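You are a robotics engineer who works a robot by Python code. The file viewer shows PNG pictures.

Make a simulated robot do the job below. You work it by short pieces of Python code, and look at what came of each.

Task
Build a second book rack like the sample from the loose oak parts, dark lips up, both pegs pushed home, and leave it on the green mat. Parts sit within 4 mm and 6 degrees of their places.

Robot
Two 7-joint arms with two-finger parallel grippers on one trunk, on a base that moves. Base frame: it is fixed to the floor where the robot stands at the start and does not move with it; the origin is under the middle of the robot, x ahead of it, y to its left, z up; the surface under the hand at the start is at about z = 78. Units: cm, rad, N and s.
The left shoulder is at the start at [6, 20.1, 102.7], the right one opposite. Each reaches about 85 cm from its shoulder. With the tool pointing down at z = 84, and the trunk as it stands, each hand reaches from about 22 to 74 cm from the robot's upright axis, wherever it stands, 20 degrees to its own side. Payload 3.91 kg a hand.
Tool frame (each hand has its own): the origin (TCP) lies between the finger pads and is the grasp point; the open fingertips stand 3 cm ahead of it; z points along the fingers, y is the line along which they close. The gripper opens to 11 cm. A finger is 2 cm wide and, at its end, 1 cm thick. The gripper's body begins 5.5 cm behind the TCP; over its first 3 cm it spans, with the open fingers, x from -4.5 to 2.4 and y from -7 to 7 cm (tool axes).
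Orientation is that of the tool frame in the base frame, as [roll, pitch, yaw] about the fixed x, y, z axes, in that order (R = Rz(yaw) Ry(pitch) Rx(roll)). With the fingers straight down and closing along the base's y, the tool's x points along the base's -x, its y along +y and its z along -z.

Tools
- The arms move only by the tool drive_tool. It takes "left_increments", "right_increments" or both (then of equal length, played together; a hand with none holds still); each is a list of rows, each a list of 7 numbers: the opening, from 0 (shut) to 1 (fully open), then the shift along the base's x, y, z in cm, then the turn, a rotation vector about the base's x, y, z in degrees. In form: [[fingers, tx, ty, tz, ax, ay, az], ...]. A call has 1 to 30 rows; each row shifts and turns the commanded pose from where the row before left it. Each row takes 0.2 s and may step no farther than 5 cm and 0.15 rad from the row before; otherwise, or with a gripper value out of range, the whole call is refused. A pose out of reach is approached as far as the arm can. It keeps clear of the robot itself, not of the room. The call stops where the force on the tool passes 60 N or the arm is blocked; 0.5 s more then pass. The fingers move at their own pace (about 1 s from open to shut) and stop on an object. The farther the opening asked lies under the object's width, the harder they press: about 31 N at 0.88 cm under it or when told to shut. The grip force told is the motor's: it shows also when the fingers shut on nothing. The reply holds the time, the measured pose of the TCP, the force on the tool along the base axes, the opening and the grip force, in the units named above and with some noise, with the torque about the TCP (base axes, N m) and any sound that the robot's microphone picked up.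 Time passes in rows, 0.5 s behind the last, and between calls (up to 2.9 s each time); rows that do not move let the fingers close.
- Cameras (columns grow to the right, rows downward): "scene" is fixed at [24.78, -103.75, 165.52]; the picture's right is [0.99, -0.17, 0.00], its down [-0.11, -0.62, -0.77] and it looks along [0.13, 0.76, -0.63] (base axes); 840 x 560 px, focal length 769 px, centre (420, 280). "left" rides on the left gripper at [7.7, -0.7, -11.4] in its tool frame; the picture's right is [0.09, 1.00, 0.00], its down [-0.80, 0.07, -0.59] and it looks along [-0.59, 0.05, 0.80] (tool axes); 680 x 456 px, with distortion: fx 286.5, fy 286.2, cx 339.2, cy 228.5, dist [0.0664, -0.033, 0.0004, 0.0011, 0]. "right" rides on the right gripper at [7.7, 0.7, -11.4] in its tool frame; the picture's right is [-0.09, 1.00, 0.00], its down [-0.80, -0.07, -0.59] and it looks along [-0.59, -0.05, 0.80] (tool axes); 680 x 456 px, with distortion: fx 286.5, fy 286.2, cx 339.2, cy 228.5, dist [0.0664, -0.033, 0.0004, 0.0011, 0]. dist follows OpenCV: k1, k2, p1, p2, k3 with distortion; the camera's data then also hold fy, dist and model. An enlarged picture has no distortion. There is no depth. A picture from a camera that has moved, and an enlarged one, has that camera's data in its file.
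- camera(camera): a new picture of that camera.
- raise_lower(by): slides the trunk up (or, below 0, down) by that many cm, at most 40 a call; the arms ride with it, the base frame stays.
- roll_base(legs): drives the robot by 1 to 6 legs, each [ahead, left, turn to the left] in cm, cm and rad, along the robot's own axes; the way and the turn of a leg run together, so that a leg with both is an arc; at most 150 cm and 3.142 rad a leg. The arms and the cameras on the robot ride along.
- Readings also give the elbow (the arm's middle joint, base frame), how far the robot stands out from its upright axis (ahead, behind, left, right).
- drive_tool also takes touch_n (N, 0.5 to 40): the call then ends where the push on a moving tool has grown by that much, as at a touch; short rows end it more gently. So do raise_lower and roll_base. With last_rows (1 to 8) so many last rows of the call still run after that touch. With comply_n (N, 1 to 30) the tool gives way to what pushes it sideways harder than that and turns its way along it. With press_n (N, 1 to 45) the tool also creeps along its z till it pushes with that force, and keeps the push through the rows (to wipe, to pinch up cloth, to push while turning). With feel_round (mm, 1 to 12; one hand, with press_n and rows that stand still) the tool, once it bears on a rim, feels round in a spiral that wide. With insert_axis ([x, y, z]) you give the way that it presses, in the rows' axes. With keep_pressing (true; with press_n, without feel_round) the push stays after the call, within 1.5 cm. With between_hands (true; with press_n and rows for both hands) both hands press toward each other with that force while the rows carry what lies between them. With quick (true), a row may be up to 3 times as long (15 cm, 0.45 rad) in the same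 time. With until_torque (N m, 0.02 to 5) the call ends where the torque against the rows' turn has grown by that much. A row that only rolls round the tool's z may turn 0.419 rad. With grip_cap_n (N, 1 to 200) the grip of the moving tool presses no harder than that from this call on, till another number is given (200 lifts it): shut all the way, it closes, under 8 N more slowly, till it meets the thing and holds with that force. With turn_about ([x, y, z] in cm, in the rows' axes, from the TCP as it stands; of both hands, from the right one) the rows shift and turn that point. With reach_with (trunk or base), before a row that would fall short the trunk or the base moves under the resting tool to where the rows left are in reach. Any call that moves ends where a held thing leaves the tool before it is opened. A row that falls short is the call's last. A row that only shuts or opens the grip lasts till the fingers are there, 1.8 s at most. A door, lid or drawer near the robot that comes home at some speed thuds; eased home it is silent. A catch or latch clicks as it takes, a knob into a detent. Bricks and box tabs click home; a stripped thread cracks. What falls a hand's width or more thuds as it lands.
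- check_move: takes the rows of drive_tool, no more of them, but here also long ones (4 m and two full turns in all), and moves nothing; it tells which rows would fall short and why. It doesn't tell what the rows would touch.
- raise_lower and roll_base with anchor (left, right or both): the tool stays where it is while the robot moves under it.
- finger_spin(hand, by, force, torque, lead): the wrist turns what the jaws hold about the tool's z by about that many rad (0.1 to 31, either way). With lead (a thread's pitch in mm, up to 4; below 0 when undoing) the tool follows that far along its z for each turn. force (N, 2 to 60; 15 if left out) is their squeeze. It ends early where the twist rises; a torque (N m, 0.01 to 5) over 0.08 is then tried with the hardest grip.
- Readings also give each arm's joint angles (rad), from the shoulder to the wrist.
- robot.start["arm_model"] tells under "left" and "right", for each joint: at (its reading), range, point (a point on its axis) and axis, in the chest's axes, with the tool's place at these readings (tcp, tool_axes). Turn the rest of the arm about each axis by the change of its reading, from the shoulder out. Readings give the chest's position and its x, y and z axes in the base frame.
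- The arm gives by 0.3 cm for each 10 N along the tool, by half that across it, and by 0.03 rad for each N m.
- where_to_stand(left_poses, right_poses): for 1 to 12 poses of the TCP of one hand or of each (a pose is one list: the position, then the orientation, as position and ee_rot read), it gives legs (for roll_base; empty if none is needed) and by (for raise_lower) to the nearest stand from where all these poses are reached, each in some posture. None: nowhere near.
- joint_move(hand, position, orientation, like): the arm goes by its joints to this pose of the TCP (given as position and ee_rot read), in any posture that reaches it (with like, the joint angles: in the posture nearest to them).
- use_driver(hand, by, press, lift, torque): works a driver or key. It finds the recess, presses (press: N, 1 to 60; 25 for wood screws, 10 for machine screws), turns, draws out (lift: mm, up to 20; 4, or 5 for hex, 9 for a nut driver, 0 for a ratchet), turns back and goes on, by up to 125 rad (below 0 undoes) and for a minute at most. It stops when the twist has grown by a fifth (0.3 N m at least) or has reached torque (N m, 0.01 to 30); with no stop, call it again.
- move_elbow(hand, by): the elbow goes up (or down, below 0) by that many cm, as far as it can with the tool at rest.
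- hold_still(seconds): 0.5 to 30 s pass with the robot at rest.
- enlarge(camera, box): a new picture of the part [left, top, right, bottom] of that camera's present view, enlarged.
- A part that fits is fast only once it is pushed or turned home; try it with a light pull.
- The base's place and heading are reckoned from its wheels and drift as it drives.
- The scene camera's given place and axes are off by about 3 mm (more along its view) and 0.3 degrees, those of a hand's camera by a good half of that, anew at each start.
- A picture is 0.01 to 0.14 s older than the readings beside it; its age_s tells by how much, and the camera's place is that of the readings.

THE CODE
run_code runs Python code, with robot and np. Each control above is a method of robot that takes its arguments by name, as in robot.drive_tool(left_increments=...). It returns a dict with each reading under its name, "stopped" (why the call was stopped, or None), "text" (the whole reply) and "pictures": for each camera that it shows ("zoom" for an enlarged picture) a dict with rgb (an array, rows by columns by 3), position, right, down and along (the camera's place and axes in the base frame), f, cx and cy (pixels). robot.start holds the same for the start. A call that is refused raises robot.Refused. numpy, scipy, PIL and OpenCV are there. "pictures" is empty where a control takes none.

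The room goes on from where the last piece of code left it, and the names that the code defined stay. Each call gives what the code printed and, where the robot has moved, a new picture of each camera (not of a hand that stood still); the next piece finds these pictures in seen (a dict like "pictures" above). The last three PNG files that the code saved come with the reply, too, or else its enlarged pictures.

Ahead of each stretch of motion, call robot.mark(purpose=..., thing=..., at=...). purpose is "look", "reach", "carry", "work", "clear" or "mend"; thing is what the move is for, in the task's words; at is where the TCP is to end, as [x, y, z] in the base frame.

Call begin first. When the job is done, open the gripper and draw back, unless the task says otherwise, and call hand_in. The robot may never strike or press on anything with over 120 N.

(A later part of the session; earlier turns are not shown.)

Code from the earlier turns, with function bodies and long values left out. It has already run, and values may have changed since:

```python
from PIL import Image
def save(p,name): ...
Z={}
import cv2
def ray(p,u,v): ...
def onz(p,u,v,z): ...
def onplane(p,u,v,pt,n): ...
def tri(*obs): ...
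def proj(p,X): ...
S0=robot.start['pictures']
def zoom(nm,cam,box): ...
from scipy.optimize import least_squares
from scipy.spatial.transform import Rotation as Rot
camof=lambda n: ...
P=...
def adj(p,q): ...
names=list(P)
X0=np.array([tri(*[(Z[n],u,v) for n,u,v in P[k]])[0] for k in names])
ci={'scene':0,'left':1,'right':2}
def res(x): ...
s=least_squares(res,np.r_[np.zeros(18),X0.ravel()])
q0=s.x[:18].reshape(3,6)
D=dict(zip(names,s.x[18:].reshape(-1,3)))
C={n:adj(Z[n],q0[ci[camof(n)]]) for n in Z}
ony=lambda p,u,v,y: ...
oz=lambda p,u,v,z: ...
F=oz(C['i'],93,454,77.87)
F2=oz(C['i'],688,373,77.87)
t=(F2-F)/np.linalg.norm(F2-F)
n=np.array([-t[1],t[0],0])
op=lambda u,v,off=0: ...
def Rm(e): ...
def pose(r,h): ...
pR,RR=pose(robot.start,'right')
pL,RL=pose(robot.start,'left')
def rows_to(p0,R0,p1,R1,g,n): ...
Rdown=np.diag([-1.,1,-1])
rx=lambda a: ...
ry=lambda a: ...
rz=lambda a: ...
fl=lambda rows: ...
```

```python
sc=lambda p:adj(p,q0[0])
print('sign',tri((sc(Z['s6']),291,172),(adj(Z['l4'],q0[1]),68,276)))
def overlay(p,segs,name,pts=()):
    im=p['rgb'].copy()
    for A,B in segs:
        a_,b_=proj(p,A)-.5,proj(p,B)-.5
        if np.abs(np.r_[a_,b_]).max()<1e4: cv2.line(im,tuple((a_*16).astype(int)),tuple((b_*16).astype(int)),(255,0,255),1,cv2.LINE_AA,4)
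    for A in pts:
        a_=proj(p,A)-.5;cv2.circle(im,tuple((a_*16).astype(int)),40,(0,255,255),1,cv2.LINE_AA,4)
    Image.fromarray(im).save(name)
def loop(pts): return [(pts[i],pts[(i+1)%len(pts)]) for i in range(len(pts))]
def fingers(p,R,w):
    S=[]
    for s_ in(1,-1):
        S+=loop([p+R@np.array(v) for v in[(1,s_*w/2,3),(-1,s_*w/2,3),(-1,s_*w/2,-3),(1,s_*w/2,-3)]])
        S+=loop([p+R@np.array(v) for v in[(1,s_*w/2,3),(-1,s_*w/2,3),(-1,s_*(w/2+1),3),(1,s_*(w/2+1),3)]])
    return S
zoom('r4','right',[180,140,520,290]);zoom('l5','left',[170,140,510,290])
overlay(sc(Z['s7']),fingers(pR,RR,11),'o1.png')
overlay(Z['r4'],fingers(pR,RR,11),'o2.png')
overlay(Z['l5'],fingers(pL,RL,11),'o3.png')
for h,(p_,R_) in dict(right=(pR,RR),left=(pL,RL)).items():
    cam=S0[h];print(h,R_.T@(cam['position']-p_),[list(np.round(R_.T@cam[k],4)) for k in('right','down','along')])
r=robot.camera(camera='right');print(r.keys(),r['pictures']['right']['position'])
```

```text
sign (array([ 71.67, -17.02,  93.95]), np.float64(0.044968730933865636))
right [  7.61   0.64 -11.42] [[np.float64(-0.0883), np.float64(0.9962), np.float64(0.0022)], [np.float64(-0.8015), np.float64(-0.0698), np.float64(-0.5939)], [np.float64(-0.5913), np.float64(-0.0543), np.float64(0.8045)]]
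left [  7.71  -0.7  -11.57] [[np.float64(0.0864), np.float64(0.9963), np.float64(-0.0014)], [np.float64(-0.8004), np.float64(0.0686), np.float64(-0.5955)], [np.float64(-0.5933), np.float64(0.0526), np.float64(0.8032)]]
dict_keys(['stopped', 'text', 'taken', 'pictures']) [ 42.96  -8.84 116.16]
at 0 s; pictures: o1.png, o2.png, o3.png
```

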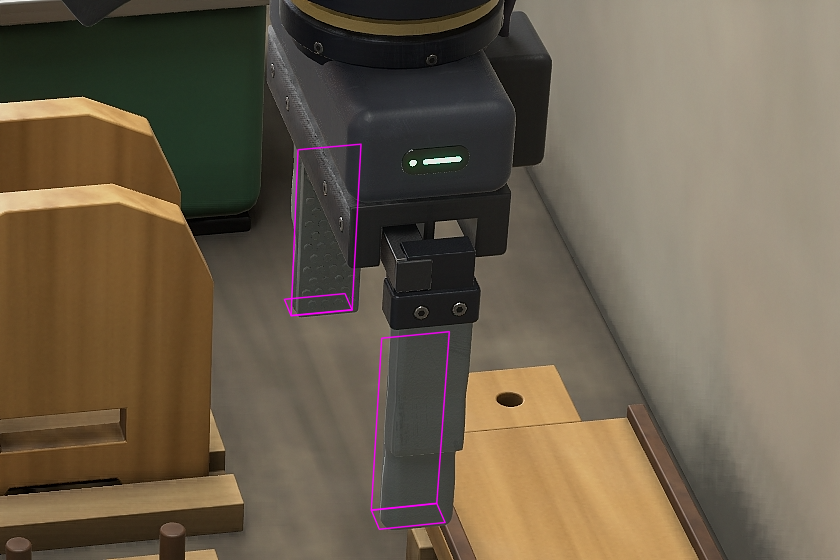

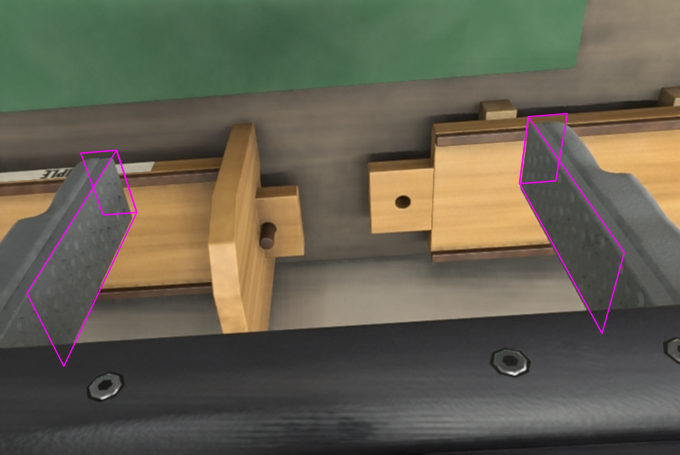

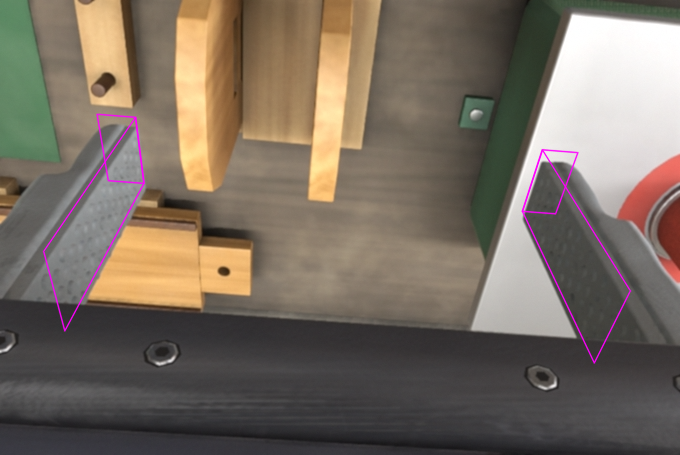

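```python
from scipy.interpolate import PchipInterpolator
from scipy.spatial.transform import Slerp
last=robot.start;LOG=[]
def path(p0,R0,g0,way,v=3.5,w=7.0,nmin=3,n=None):
    # way: list of (p,R,g); smooth, eased rows through them
    Ps=np.array([p0]+[x[0] for x in way],float);Rs=Rot.from_matrix([R0]+[x[1] for x in way]);G=[g0]+[x[2] for x in way]
    dt=[max(np.linalg.norm(Ps[i+1]-Ps[i])/v,np.degrees((Rs[i+1]*Rs[i].inv()).magnitude())/w,.2) for i in range(len(way))]
    T=np.r_[0,np.cumsum(dt)];fp=PchipInterpolator(T,Ps);fr=Slerp(T,Rs)
    n=n or max(nmin,int(np.ceil(T[-1]+2)))
    k=np.arange(n);wt=np.minimum(1,np.minimum(k+1,n-k)/3);ts=np.clip(np.r_[0,np.cumsum(wt)]/wt.sum()*T[-1],0,T[-1])
    pp=fp(ts);rr=fr(ts);gg=np.interp(ts,T,G)
    return fl([[gg[i+1],*(pp[i+1]-pp[i]),*np.degrees((rr[i+1]*rr[i].inv()).as_rotvec())] for i in range(n)])
def show(r,hs=('left','right')):
    print('t',r.get('t'),'stopped:',r['stopped'])
    for h in hs:
        if h+'_position' in r: print(' ',h,r[h+'_position'],r[h+'_ee_rot'],'F',r[h+'_wrist_force'],'T',r[h+'_ft_torque'],'w',r[h+'_grip_width'],r[h+'_grasp_force'])
    known=set(robot.start)
    for k in r:
        if k not in known: print(' ',k,r[k])
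def drive(**kw):
    global last
    r=robot.drive_tool(**kw);last=r;LOG.append(r);show(r);return r
RS1=rz(90-0.6)@Rdown
rows=path(pR,RR,1,[([61.5,7,92],RS1,1),([64.1,9.35,87.0],RS1,1)])
print(len(rows),robot.check_move(right_increments=rows)['text'])
robot.mark(purpose='reach',thing='loose oak shelf',at=[64.6,9.35,81.8])
r=drive(right_increments=rows);print(r['text'])
```

```text
17 every row is in reach
t 4.3 stopped: None
  left [41.13, 28.04, 108.83] [-3.139, -0.002, -3.141] F [-0.3, 0.5, -0.1] T [-0.03, -0.02, -0.02] w 10.97 0.0
  right [64.03, 9.38, 86.88] [-3.138, 0.003, -1.583] F [-0.7, 0.0, -0.4] T [-0.02, 0.0, 0.01] w 11.01 0.1
  right joints allow a turn about the tool's z of [4.014, -1.745]
t: 4.3
left_position: [41.13, 28.04, 108.83]
left_ee_rot: [-3.139, -0.002, -3.141]
left_wrist_force: [-0.3, 0.5, -0.1]
left_ft_torque: [-0.03, -0.02, -0.02]
left_grip_width: 10.97
left_grasp_force: 0.0
left_joint angles: [-0.042, 0.124, 0.017, 1.625, -0.354, 1.424, 0.117]
left_elbow: [10.11, 31.37, 133.93]
right_position: [64.03, 9.38, 86.88]
right_ee_rot: [-3.138, 0.003, -1.583]
right_wrist_force: [-0.7, 0.0, -0.4]
right_ft_torque: [-0.02, 0.0, 0.01]
right_grip_width: 11.01
right_grasp_force: 0.1
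right_joint angles: [-0.466, 1.627, 0.143, 0.052, -0.454, 1.618, -1.077]
right_elbow: [36.26, -5.33, 106.12]
right joints allow a turn about the tool's z of: [4.014, -1.745]
trunk travel left (down, up): [-47.1, 11.9]
robot x, y, heading: [-0.15, -0.16, -0.002]
stands out: [71.1, 28.7, 38.0, 29.4]
chest position: [0.24, 0.06, 102.51]
chest axes: [[1.0, 0.0, -0.0022], [0.0, 1.0, -0.0011], [0.0022, 0.0011, 1.0]]
at 4 s; pictures: scene, right
```

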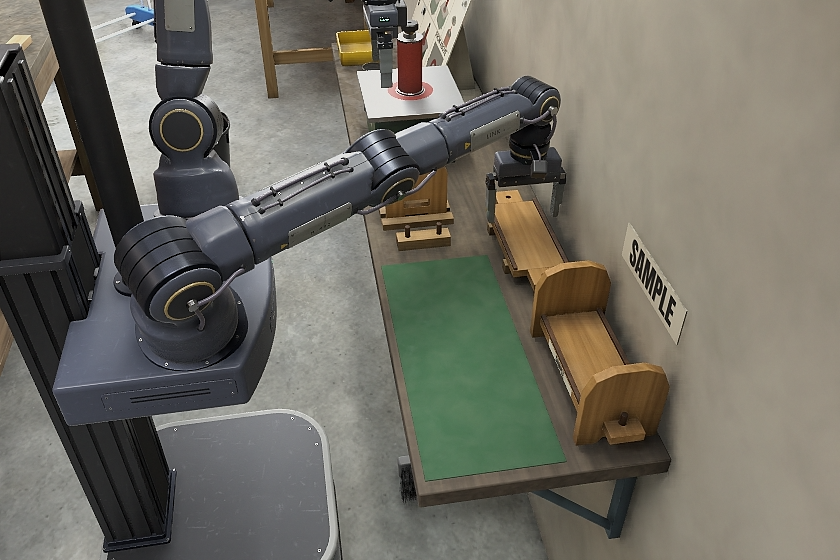

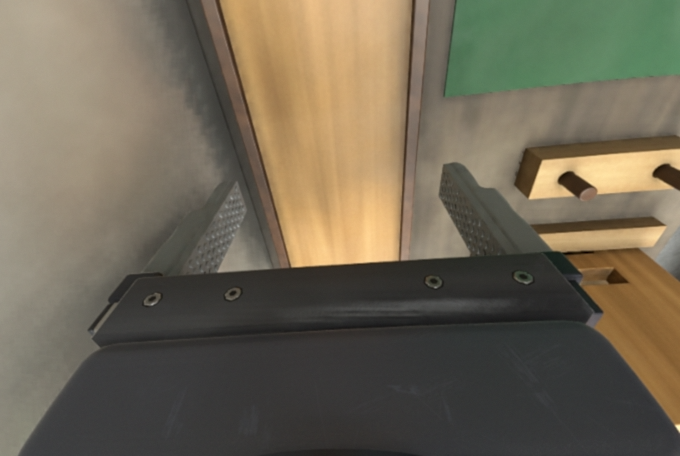

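```python
V1=dict(seen)
p=zoom('r5','right',[170,0,490,275]);zoom('r6','right',[490,120,680,300]);zoom('s8','scene',[470,160,590,280])
from scipy.ndimage import map_coordinates,gaussian_filter1d
def ortho(p,O,ex,ey,xr,yr,res_=.025):
    xs=np.arange(xr[0],xr[1],res_);ys=np.arange(yr[0],yr[1],res_)
    X=np.array(O,float)+xs[None,:,None]*np.array(ex)+ys[:,None,None]*np.array(ey)-p['position']
    z=X@p['along'];u=p['cx']+p['f']*(X@p['right'])/z-.5;v=p['cy']+p['f']*(X@p['down'])/z-.5
    return cv2.remap(p['rgb'],u.astype(np.float32),v.astype(np.float32),cv2.INTER_CUBIC),xs,ys
im,xs,ys=ortho(p,[0,0,81.95],[1,0,0],[0,1,0],[57,73],[1,17])
for y in(2,5,8,14):
    j=np.argmin(abs(ys-y));pr=im[j-8:j+8].astype(float).mean((0,2));gr=gaussian_filter1d(pr,1.5,order=1)
    pk=[i for i in range(1,len(gr)-1) if abs(gr[i])>2.5 and abs(gr[i])>=abs(gr[i-1]) and abs(gr[i])>abs(gr[i+1])]
    print(y,[(round(float(xs[i]),2),int(gr[i])) for i in pk])
p_,R_=pose(last,'right');print(R_.T@(p['position']-p_),p['position'])
rows=path(np.array([64.1,9.35,87.0]),RS1,1,[([64.6,9.35,85.6],RS1,1),([64.6,9.35,81.9],RS1,1)],v=1.2)
print(robot.check_move(right_increments=rows)['text'])
```

```text
2 [(58.12, -7), (58.2, 6), (59.25, -2), (59.35, 10), (59.9, -14), (60.1, 8), (68.52, -16), (68.72, 11), (69.32, -7), (69.92, -2)]
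5 [(58.15, -8), (58.25, 6), (59.3, -3), (59.37, 7), (59.95, -12), (60.1, 10), (60.25, 3), (68.55, -16), (68.75, 9), (68.85, -2), (69.35, -5), (69.95, -2), (70.05, 2)]
8 [(59.32, -4), (59.42, 5), (59.97, -12), (60.12, 10), (60.27, 3), (68.57, -14), (68.77, 8), (68.87, -2), (69.37, -4)]
14 [(59.45, 4), (60.02, -12), (60.22, 12), (68.62, -16), (68.8, 8), (69.42, -3), (70.02, -3), (70.12, 3), (72.8, 3), (72.92, -2)]
[  7.7    0.66 -11.54] [63.23  1.65 98.39]
right hand would fall short: row 2 (row 2: joint 4 at its end (1 is at the shoulder); short by 0.8 cm and 0.0 rad; no clear posture reaches the last pose from here; it does with the base 10.0 cm ahead and 0.0 to the left; it does with the tool turned by [0.192, -0.192, 0.0] rad about the base axes; with reach_with the robot looks for a place from which the rows are in reach)
at 4 s; pictures: scene, r5.png, r6.png, s8.png
```

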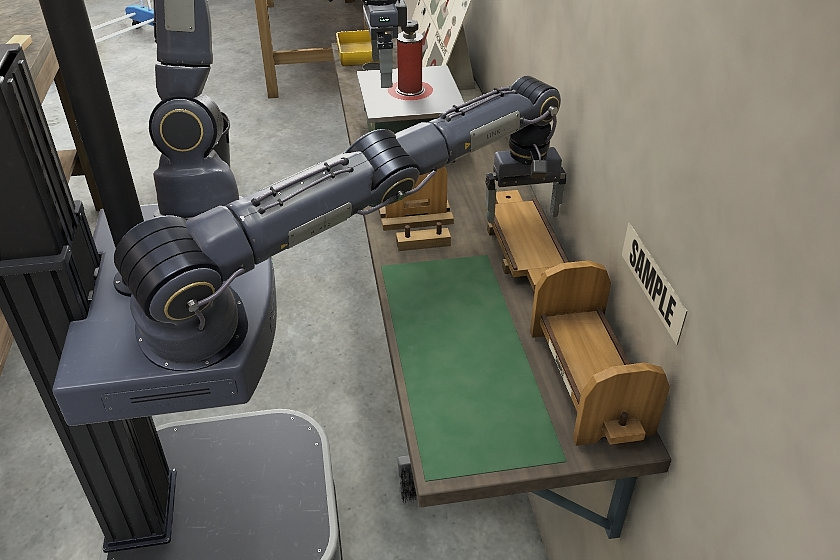

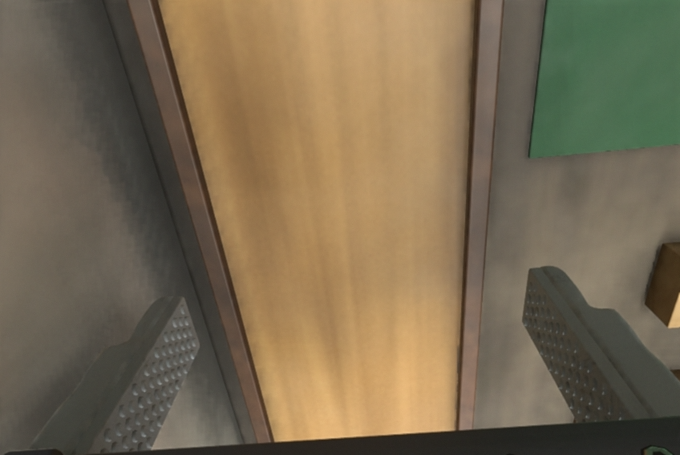

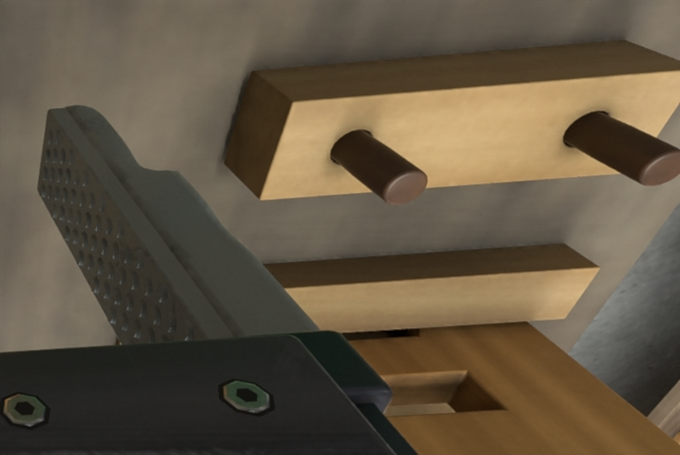

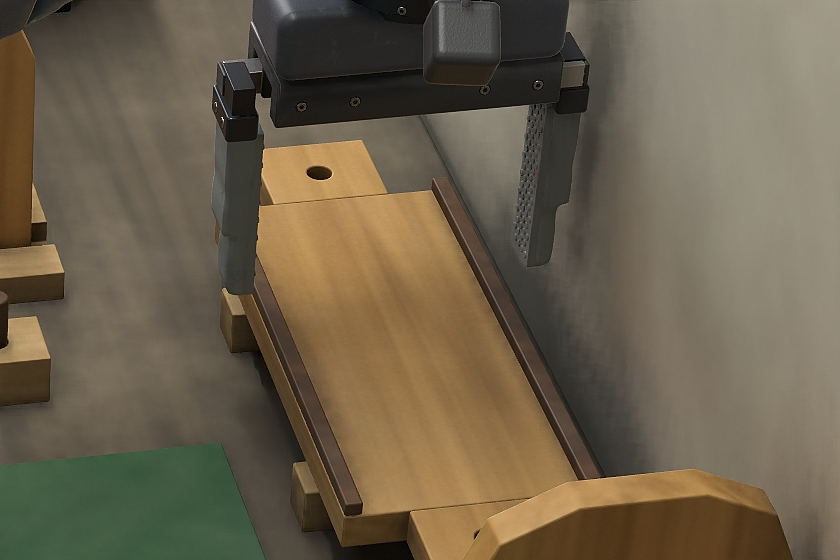

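```python
for y in(9.0,8.7,8.4,8.0,7.6):
    rows=path(np.array([64.07,9.35,86.9]),RS1,1,[([64.33,y,85.4],RS1,1),([64.38,y,81.9],RS1,1)],v=1.2)
    print(y,robot.check_move(right_increments=rows)['text'][:200])
overlay(sc(Z['s8']),fingers(p_,R_,11),'o1.png')
overlay(Z['r5'],fingers(p_,R_,11),'o2.png')
print(tri((Z['r6'],406,188),(Z['r1'],181,261)),oz(Z['r6'],406,188,82.24),oz(Z['r6'],662,168,82.24),oz(Z['r5'],531,158,78),oz(Z['r6'],293,101,80.03),oz(Z['r6'],599,267,79.21))
```

```text
9.0 every row is in reach
8.7 every row is in reach
8.4 every row is in reach
8.0 every row is in reach
7.6 every row is in reach
(array([49.05, 12.17, 82.57]), np.float64(0.04880826669498059)) [48.71 12.47 82.24] [42.72 12.5  82.24] [56.87  6.8  78.  ] [50.73 10.92 80.03] [38.71 18.13 79.21]
at 4 s; pictures: scene, o1.png, o2.png
```

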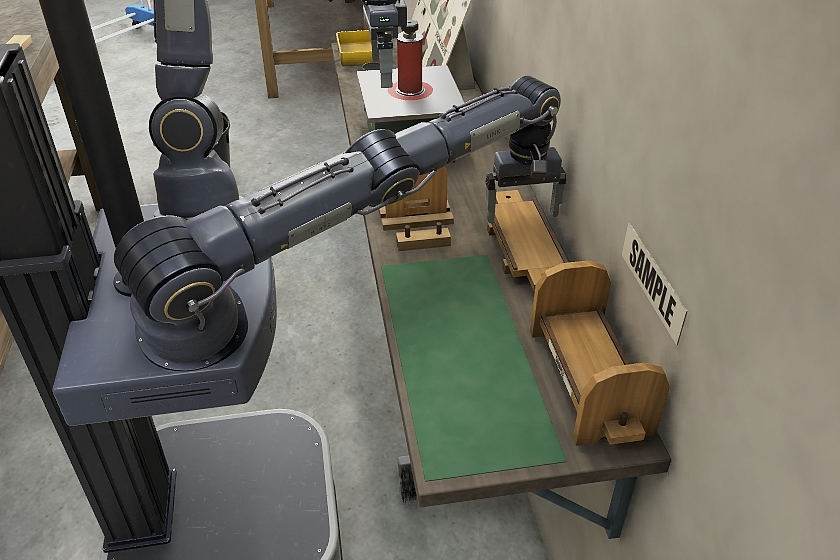

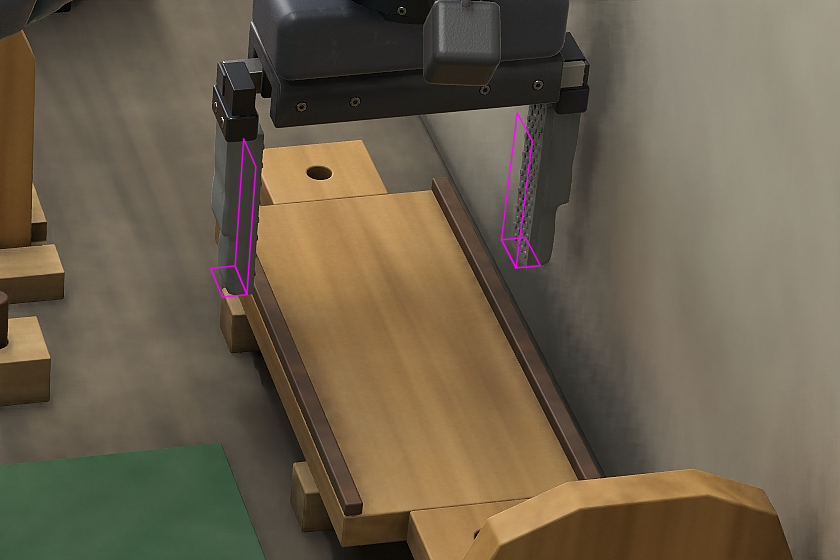

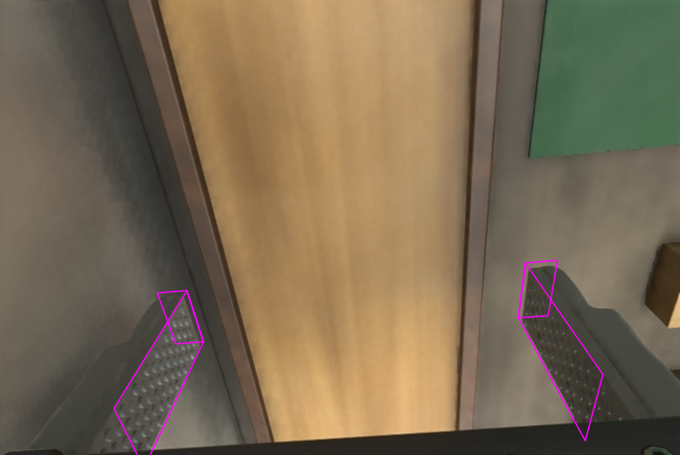

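```python
rows=path(np.array([64.07,9.35,86.9]),RS1,1,[([64.33,8.8,85.4],RS1,1),([64.36,8.8,81.9],RS1,1)],v=1.2)
robot.mark(purpose='reach',thing='loose oak shelf',at=[64.36,8.8,81.9])
r=drive(right_increments=rows,touch_n=8)
if not r['stopped']:
    r=drive(right_increments=[[0.0,0,0,0,0,0,0]])
zoom('r7','right',[140,0,520,275]);zoom('s9','scene',[470,170,590,290])
```

```text
t 7.5 stopped: None
  left [41.13, 28.06, 108.82] [-3.139, -0.002, -3.141] F [0.3, -0.4, 1.2] T [0.0, 0.04, -0.02] w 10.97 0.1
  right [64.55, 8.72, 82.0] [-3.14, -0.002, -1.584] F [-0.9, 0.3, 0.5] T [0.02, -0.02, 0.02] w 11.01 0.0
  right joints allow a turn about the tool's z of [4.014, -1.92]
t 8.7 stopped: None
  left [41.13, 28.06, 108.81] [-3.139, -0.002, -3.141] F [0.3, 0.1, -0.3] T [-0.01, 0.0, 0.0] w 10.97 0.0
  right [64.37, 8.75, 81.92] [-3.141, -0.002, -1.584] F [-1.2, 0.6, -0.7] T [0.11, -0.18, 0.04] w 10.01 31.1
  left_mean force [0.33, -0.12, 0.04]
  right_mean force [-0.15, -0.79, 0.53]
  right joints allow a turn about the tool's z of [4.014, -1.92]
at 9 s; pictures: scene, right, r7.png, s9.png
```

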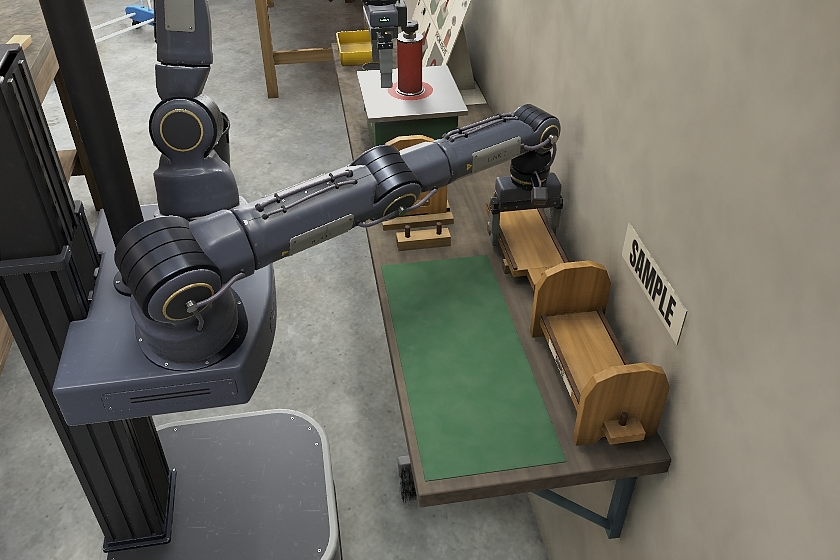

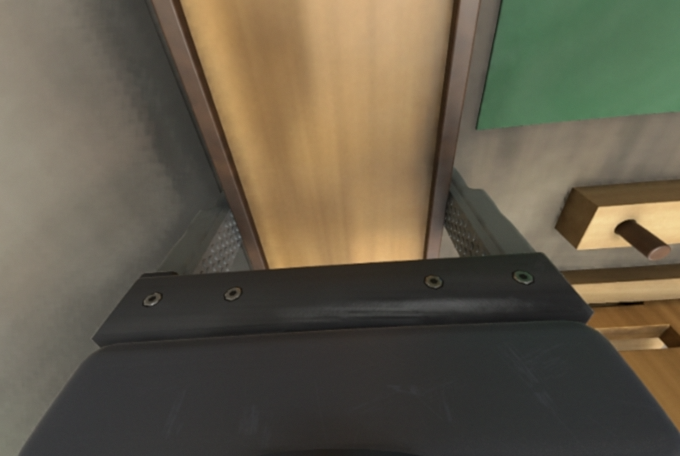

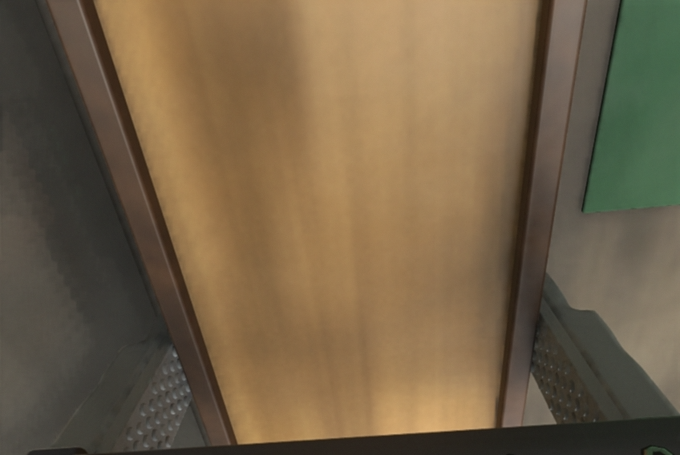

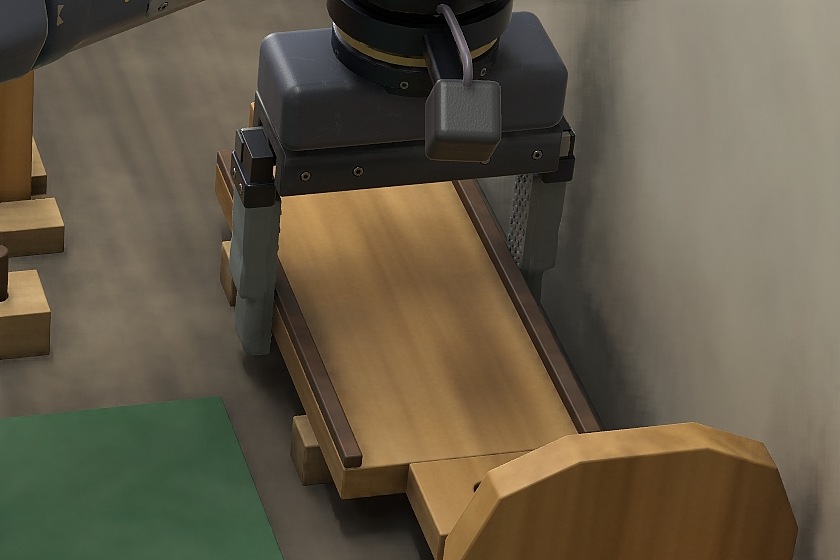

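```python
pg,Rg=pose(last,'right')
rows=path(np.array([64.38,8.77,81.92]),RS1,0,[([64.0,8.5,85.2],RS1,0),([57,5.5,86.6],RS1,0),([51.5,0.5,86.6],RS1,0),([47,-9,85.8],RS1,0),([46.2,-12.8,83.5],RS1,0)],v=2.6)
print(len(rows),robot.check_move(right_increments=rows)['text'])
robot.mark(purpose='carry',thing='loose oak shelf',at=[46.2,-12.8,83.5])
r=drive(right_increments=rows);print(r['right_joint angles'],r['chest position'])
```

```text
15 every row is in reach
t 12.4 stopped: None
  left [41.13, 27.98, 108.83] [-3.14, -0.002, -3.141] F [0.1, 0.5, 0.2] T [-0.07, -0.02, -0.02] w 10.97 0.0
  right [46.26, -12.88, 83.51] [3.141, 0.0, -1.584] F [-0.1, -0.7, -2.4] T [0.0, 0.02, -0.01] w 10.01 30.9
  right joints allow a turn about the tool's z of [5.236, -2.443]
[-0.148, 0.75, 0.047, 1.791, -0.569, 0.75, -0.927] [0.32, 0.03, 102.57]
at 12 s; pictures: scene, right
```

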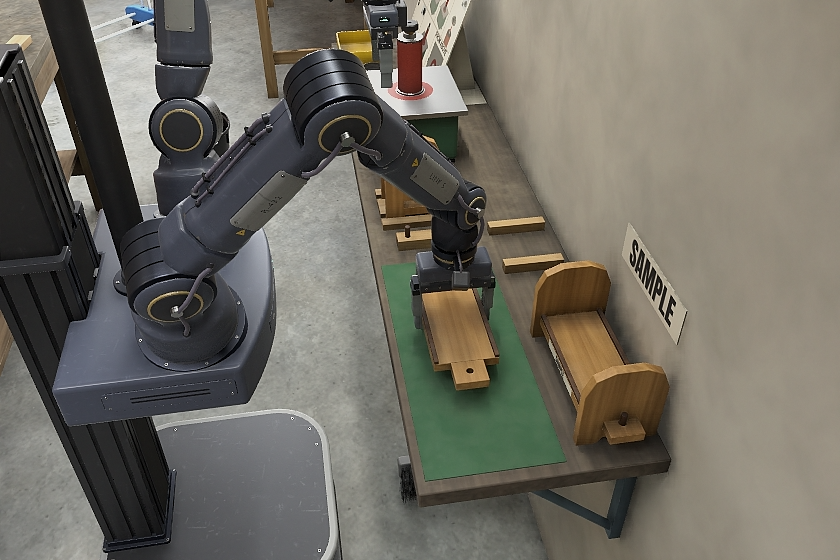

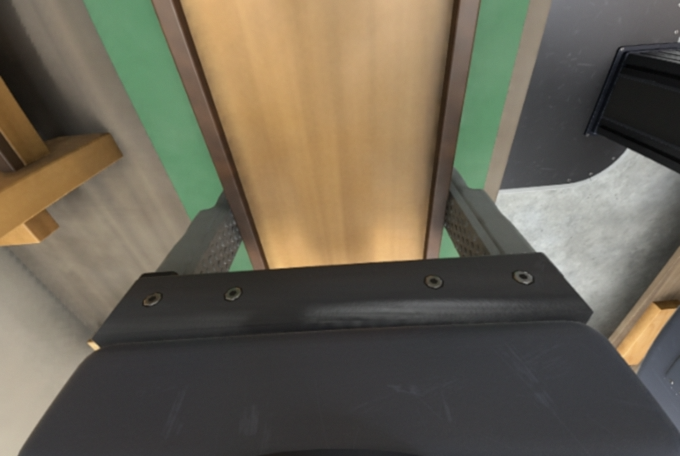

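```python
zoom('r8','right',[140,0,520,275]);zoom('s10','scene',[400,270,520,400]);zoom('l6','left',[0,40,240,200])
CAM={'right':(np.array([7.7,.7,-11.4]),),'left':(np.array([7.7,-.7,-11.4]),)}
def intool(p,h):
    p=dict(p);s_=1 if h=='right' else -1
    p['position']=np.array([7.68,.68*s_,-11.44]);p['right']=np.array([-.0872*s_,.9962,0]);p['down']=np.array([-.8012,-.0701*s_,-.5943]);p['along']=np.array([-.5920,-.0518*s_,.8043]);return p
def lipedges(p):
    im,xs,ys=ortho(intool(p,'right'),[0,0,0],[0,1,0],[1,0,0],[-6,6],[-2,8.2],.01);out=[]
    for y in(7.3,4,1.5,-1.5):
        j=np.argmin(abs(ys-y));pr=im[j-25:j+25].astype(float).mean((0,2));gr=gaussian_filter1d(pr,2,order=1)
        m1=(xs>-4.45)&(xs<-3.8);m2=(xs<4.45)&(xs>3.8)
        a_=xs[m1][np.argmax(gr[m1])];b_=xs[m2][np.argmin(gr[m2])];out.append((y,a_,b_,b_-a_,(a_+b_)/2))
    return np.array(out)
print(lipedges(Z['r7']));print(lipedges(Z['r8']))
for r_ in [robot.start]+LOG:
    if 'right' in r_['pictures']:
        p_,R_=pose(r_,'right');cam=r_['pictures']['right'];print(R_.T@(cam['position']-p_),np.round(R_.T@cam['along']*100,2))
```

```text
[[ 7.3  -4.16  4.11  8.27 -0.03]
 [ 4.   -4.15  4.19  8.34  0.02]
 [ 1.5  -4.14  4.2   8.34  0.03]
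 [-1.5  -4.13  4.21  8.34  0.04]]
[[ 7.3  -4.16  4.18  8.34  0.01]
 [ 4.   -4.15  4.07  8.22 -0.04]
 [ 1.5  -4.14  4.2   8.34  0.03]
 [-1.5  -4.13  4.21  8.34  0.04]]
[  7.61   0.64 -11.42] [-59.13  -5.43  80.45]
at 12 s; pictures: r8.png, s10.png, l6.png
```

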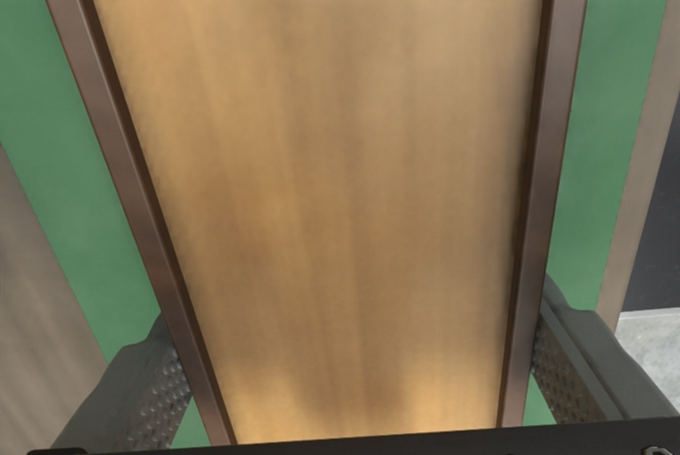

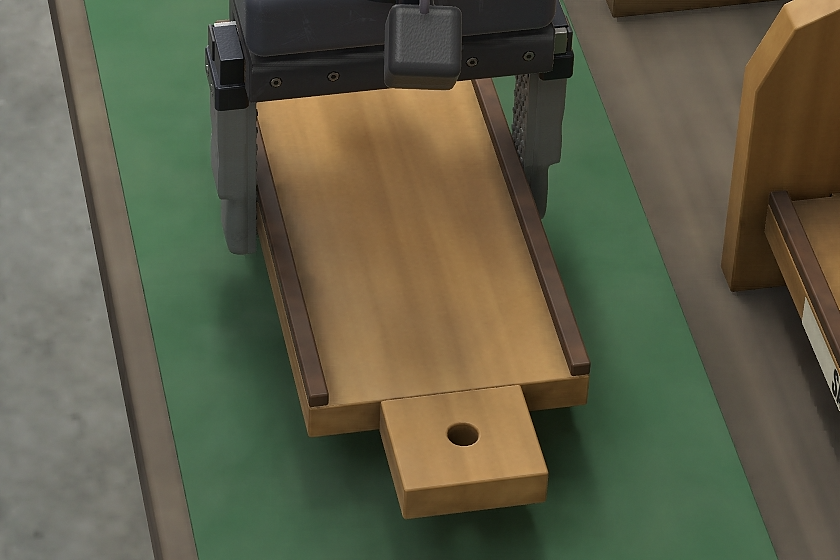

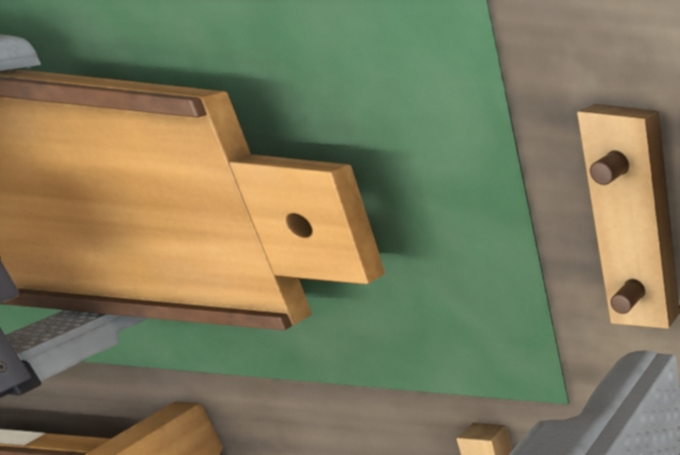

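```python
print('left tenon',[oz(Z['l6'],u,v,82.88) for u,v in[(230,162),(333,171),(367,283),(273,275),(299,225)]])
RE=rz(-0.7)@ry(-35)@Rdown
gA=np.array([42.35,20.87,87.35]);preA=gA-8.5*RE[:,2]
pL,RL=pose(last,'left')
rows=path(pL,RL,1,[(preA-4*RE[:,2]+[1.2,1.5,1],ry(4)@RE,.45),(preA,RE,.41)],v=3,w=6)
print(len(rows),robot.check_move(left_increments=rows)['text'])
robot.mark(purpose='reach',thing='first oak end panel',at=list(map(float,gA)))
r=drive(left_increments=rows);print(r['left_joint angles'],r['chest position'])
zoom('l7','left',[200,0,480,280]);zoom('l8','left',[0,0,300,280])
```

```text
left tenon [array([44.05, -3.18, 82.88]), array([44.03,  1.1 , 82.88]), array([48.97,  0.9 , 82.88]), array([48.97, -3.33, 82.88]), array([46.52, -1.25, 82.88])]
9 every row is in reach
t 15.6 stopped: None
  left [37.31, 20.72, 94.26] [3.138, 0.614, 3.125] F [-0.3, 0.1, -0.2] T [0.03, 0.01, 0.03] w 4.43 0.1
  right [46.1, -12.74, 83.46] [3.141, 0.0, -1.584] F [1.6, 0.0, -2.3] T [0.04, 0.01, -0.01] w 10.01 31.5
  left joints allow a turn about the tool's z of [4.363, -1.571]
[0.047, 0.04, 0.164, 2.482, -1.555, 0.353, 1.428] [0.29, 0.02, 102.57]
at 16 s; pictures: scene, left, l7.png, l8.png
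```

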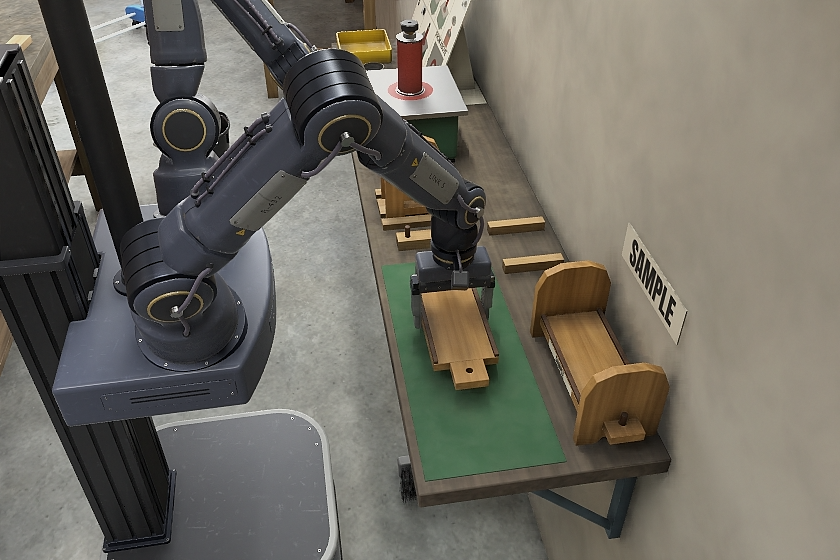

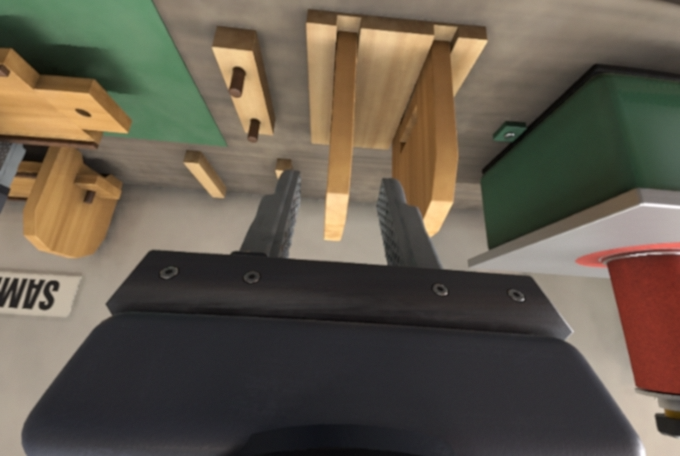

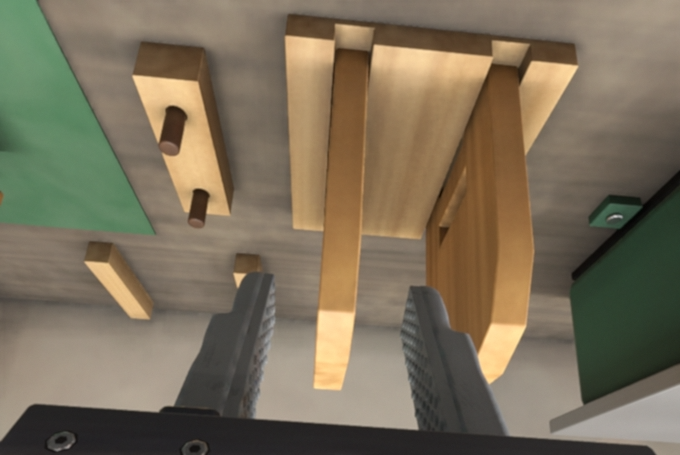

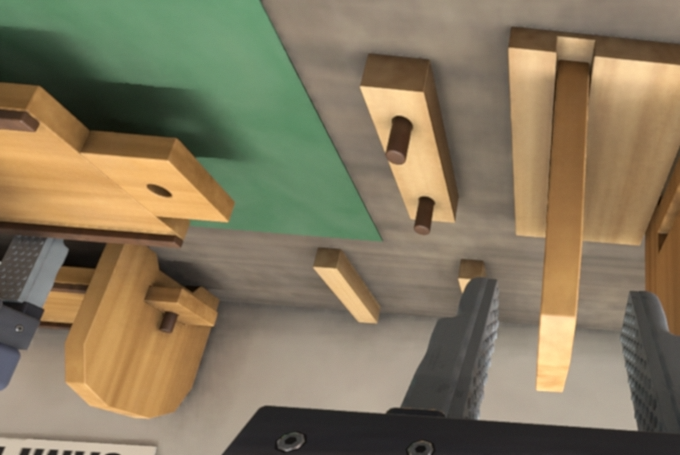

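```python
def fit(obs,t0,R0,sig=(1,1,1,.02,.02,.02),px=1.):
    def rs(x):
        R=Rot.from_rotvec(x[3:]).as_matrix()@R0
        return np.r_[np.concatenate([(proj(p,t0+x[:3]+R@np.array(X,float))-[u+.5,v+.5])/px for p,X,u,v in obs]),x/np.array(sig)]
    s=least_squares(rs,np.zeros(6));print(' fit',t0+s.x[:3],'drot',np.degrees(s.x[3:]),'res',np.round(s.fun[:-6]*px,1))
    return t0+s.x[:3],Rot.from_rotvec(s.x[3:]).as_matrix()@R0
p=Z['l7']
tA,RA=fit([(p,(-6,-.75,0),335,49),(p,(-6,.75,0),369,52),(p,(-4.8,-.75,12.8),318,310),(p,(-4.8,.75,12.8),355,313),(p,(2.2,-.75,14),314,388),(p,(2.2,.75,14),342,390)],np.array([45.95,20.85,78.27]),rz(-.7),sig=(1,1,1,.01,.002,.01))
tB,RB=fit([(p,(-6,-.75,0),490,64),(p,(-6,.75,0),519,67),(p,(-4.8,-.75,12.8),491,323),(p,(-4.8,.75,12.8),526,326)],np.array([46.05,27.85,78.27]),rz(-.7),sig=(1,1,1,.01,.002,.003))
print('pegs',tri((p,169.5,147.5),(Z['l6'],602.5,173.5),(Z['r6'],662,168)),tri((p,196.5,223.5),(Z['l6'],621.5,302.5),(Z['r6'],406,188)))
print('stand',oz(p,288,14,77.87),oz(p,286,35,79.21),oz(p,576,44,77.87),oz(p,578,65,79.21),oz(p,293,229,79.21))
p8,p6=Z['l8'],Z['l6']
TEN={'rn':(-2.5,10.5,.7),'en':(-2.5,14.8,.7),'ef':(2.5,14.8,.7),'rf':(2.5,10.5,.7),'enb':(-2.5,14.8,-.7),'efb':(2.5,14.8,-.7),'rnb':(-2.5,10.5,-.7),'h':(0,12.55,.7),'snb':(-5,10.5,-.7),'lf':(5,10.5,1.3),'ln':(-5,10.5,1.3)}
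o8=[(p8,TEN[k],u,v) for k,u,v in[('rn',80,152),('en',168,158),('ef',227,222),('rf',158,217),('enb',177,138),('efb',234,204),('rnb',90,131),('h',159,191),('snb',38,86),('lf',178,246)]]
o6=[(p6,TEN[k],u,v) for k,u,v in[('rn',230,162),('en',333,171),('ef',367,283),('rf',273,275),('enb',351,164),('efb',383,274),('rnb',250,155),('h',299,225),('snb',226,91),('lf',284,329)]]
t0=np.array([46.2,-14,82.2])
fit(o8,t0,rz(-.7),sig=(1,1,1,.003,.003,.003));fit(o6,t0,rz(-.7),sig=(1,1,1,.003,.003,.003));fit(o6+o8,t0,rz(-.7),sig=(1,1,1,.003,.003,.003))
for cam,r_ in((p,last),(p6,LOG[-2])):
    p_,R_=pose(r_,'left');print(cam['position'],R_.T@(cam['position']-p_),np.round(R_.T@cam['along']*100,2))
print(preA)
```

```text
fit [46.73 20.8  78.38] drot [ 0.02 -0.03  0.33] res [ 0.9 -0.2 -0.9 -0.1  0.1  0.5  0.2  0.2 -0.2 -0.2 -0.2 -0.4]
 fit [46.82 27.98 78.37] drot [ 0.62  0.02 -0.01] res [-1.3 -0.1  0.9  0.3 -0.2 -0.1  0.6 -0.1]
pegs (array([43.16, 12.41, 82.51]), np.float64(0.12860943949473075)) (array([49.02, 12.37, 82.55]), np.float64(0.107973710242644))
stand [39.7  17.87 77.87] [39.66 17.9  79.21] [39.86 31.05 77.87] [39.83 30.98 79.21] [53.88 17.71 79.21]
 fit [ 46.68 -14.08  82.16] drot [-0.   -0.05 -0.01] res [-1.4  0.2 -0.2  2.   1.3 -0.4 -3.3 -1.3 -0.6  0.2  0.6 -1.5 -1.  -0.6
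 -0.2 -0.9  2.2  0.3  2.9  1.8]
 fit [ 46.53 -14.25  81.62] drot [-0.09 -0.08 -0.12] res [-1.7 -1.  -2.   0.7  0.8  0.5  0.2 -0.6 -0.9  0.5  1.4 -0.3  0.7 -0.9
 -0.2 -0.3  1.1  0.8  1.   0.6]
 fit [ 46.28 -13.69  82.38] drot [ 0.07 -0.05 -0.18] res [-3.7 -1.5 -1.9  0.6  1.5  2.6 -0.9  1.1 -0.4  0.2  2.5  1.5 -0.7 -1.6
 -0.8  0.6 -0.9 -1.3  0.1  3.3 -1.7 -1.   1.2  1.2  3.1 -0.1 -2.7 -1.4
  1.  -0.9  2.5 -1.5 -1.1 -2.2  0.7 -1.2  1.3 -2.3  3.8  2.2]
[24.5  20.32 99.46] [  7.47  -0.57 -11.63] [-59.06   5.04  80.54]
[ 33.47  27.16 120.41] [  7.68  -0.83 -11.56] [-59.19   5.23  80.43]
[37.47 20.93 94.31]
at 16 s; pictures: none, as the robot has not moved
```

```python
gA=np.array([42.75,20.85,87.4]);RE2=rz(.25)@RE
rows=path(preA,RE,.41,[(gA,RE2,.3)],v=2.2)+[[0,0,0,0,0,0,0]]
r=drive(left_increments=rows)
zoom('l9','left',[200,0,480,280]);zoom('l10','left',[0,0,300,280])
```

```text
t 17.9 stopped: None
  left [42.38, 20.86, 87.49] [-3.141, 0.614, 3.134] F [0.2, -0.4, -0.8] T [-0.01, -0.02, -0.04] w 1.46 31.3
  right [46.1, -12.73, 83.46] [3.141, 0.0, -1.584] F [-0.2, -0.4, -3.1] T [0.03, 0.01, -0.03] w 10.01 31.0
  left joints allow a turn about the tool's z of [5.76, -2.094]
at 18 s; pictures: scene, left, l9.png, l10.png
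```

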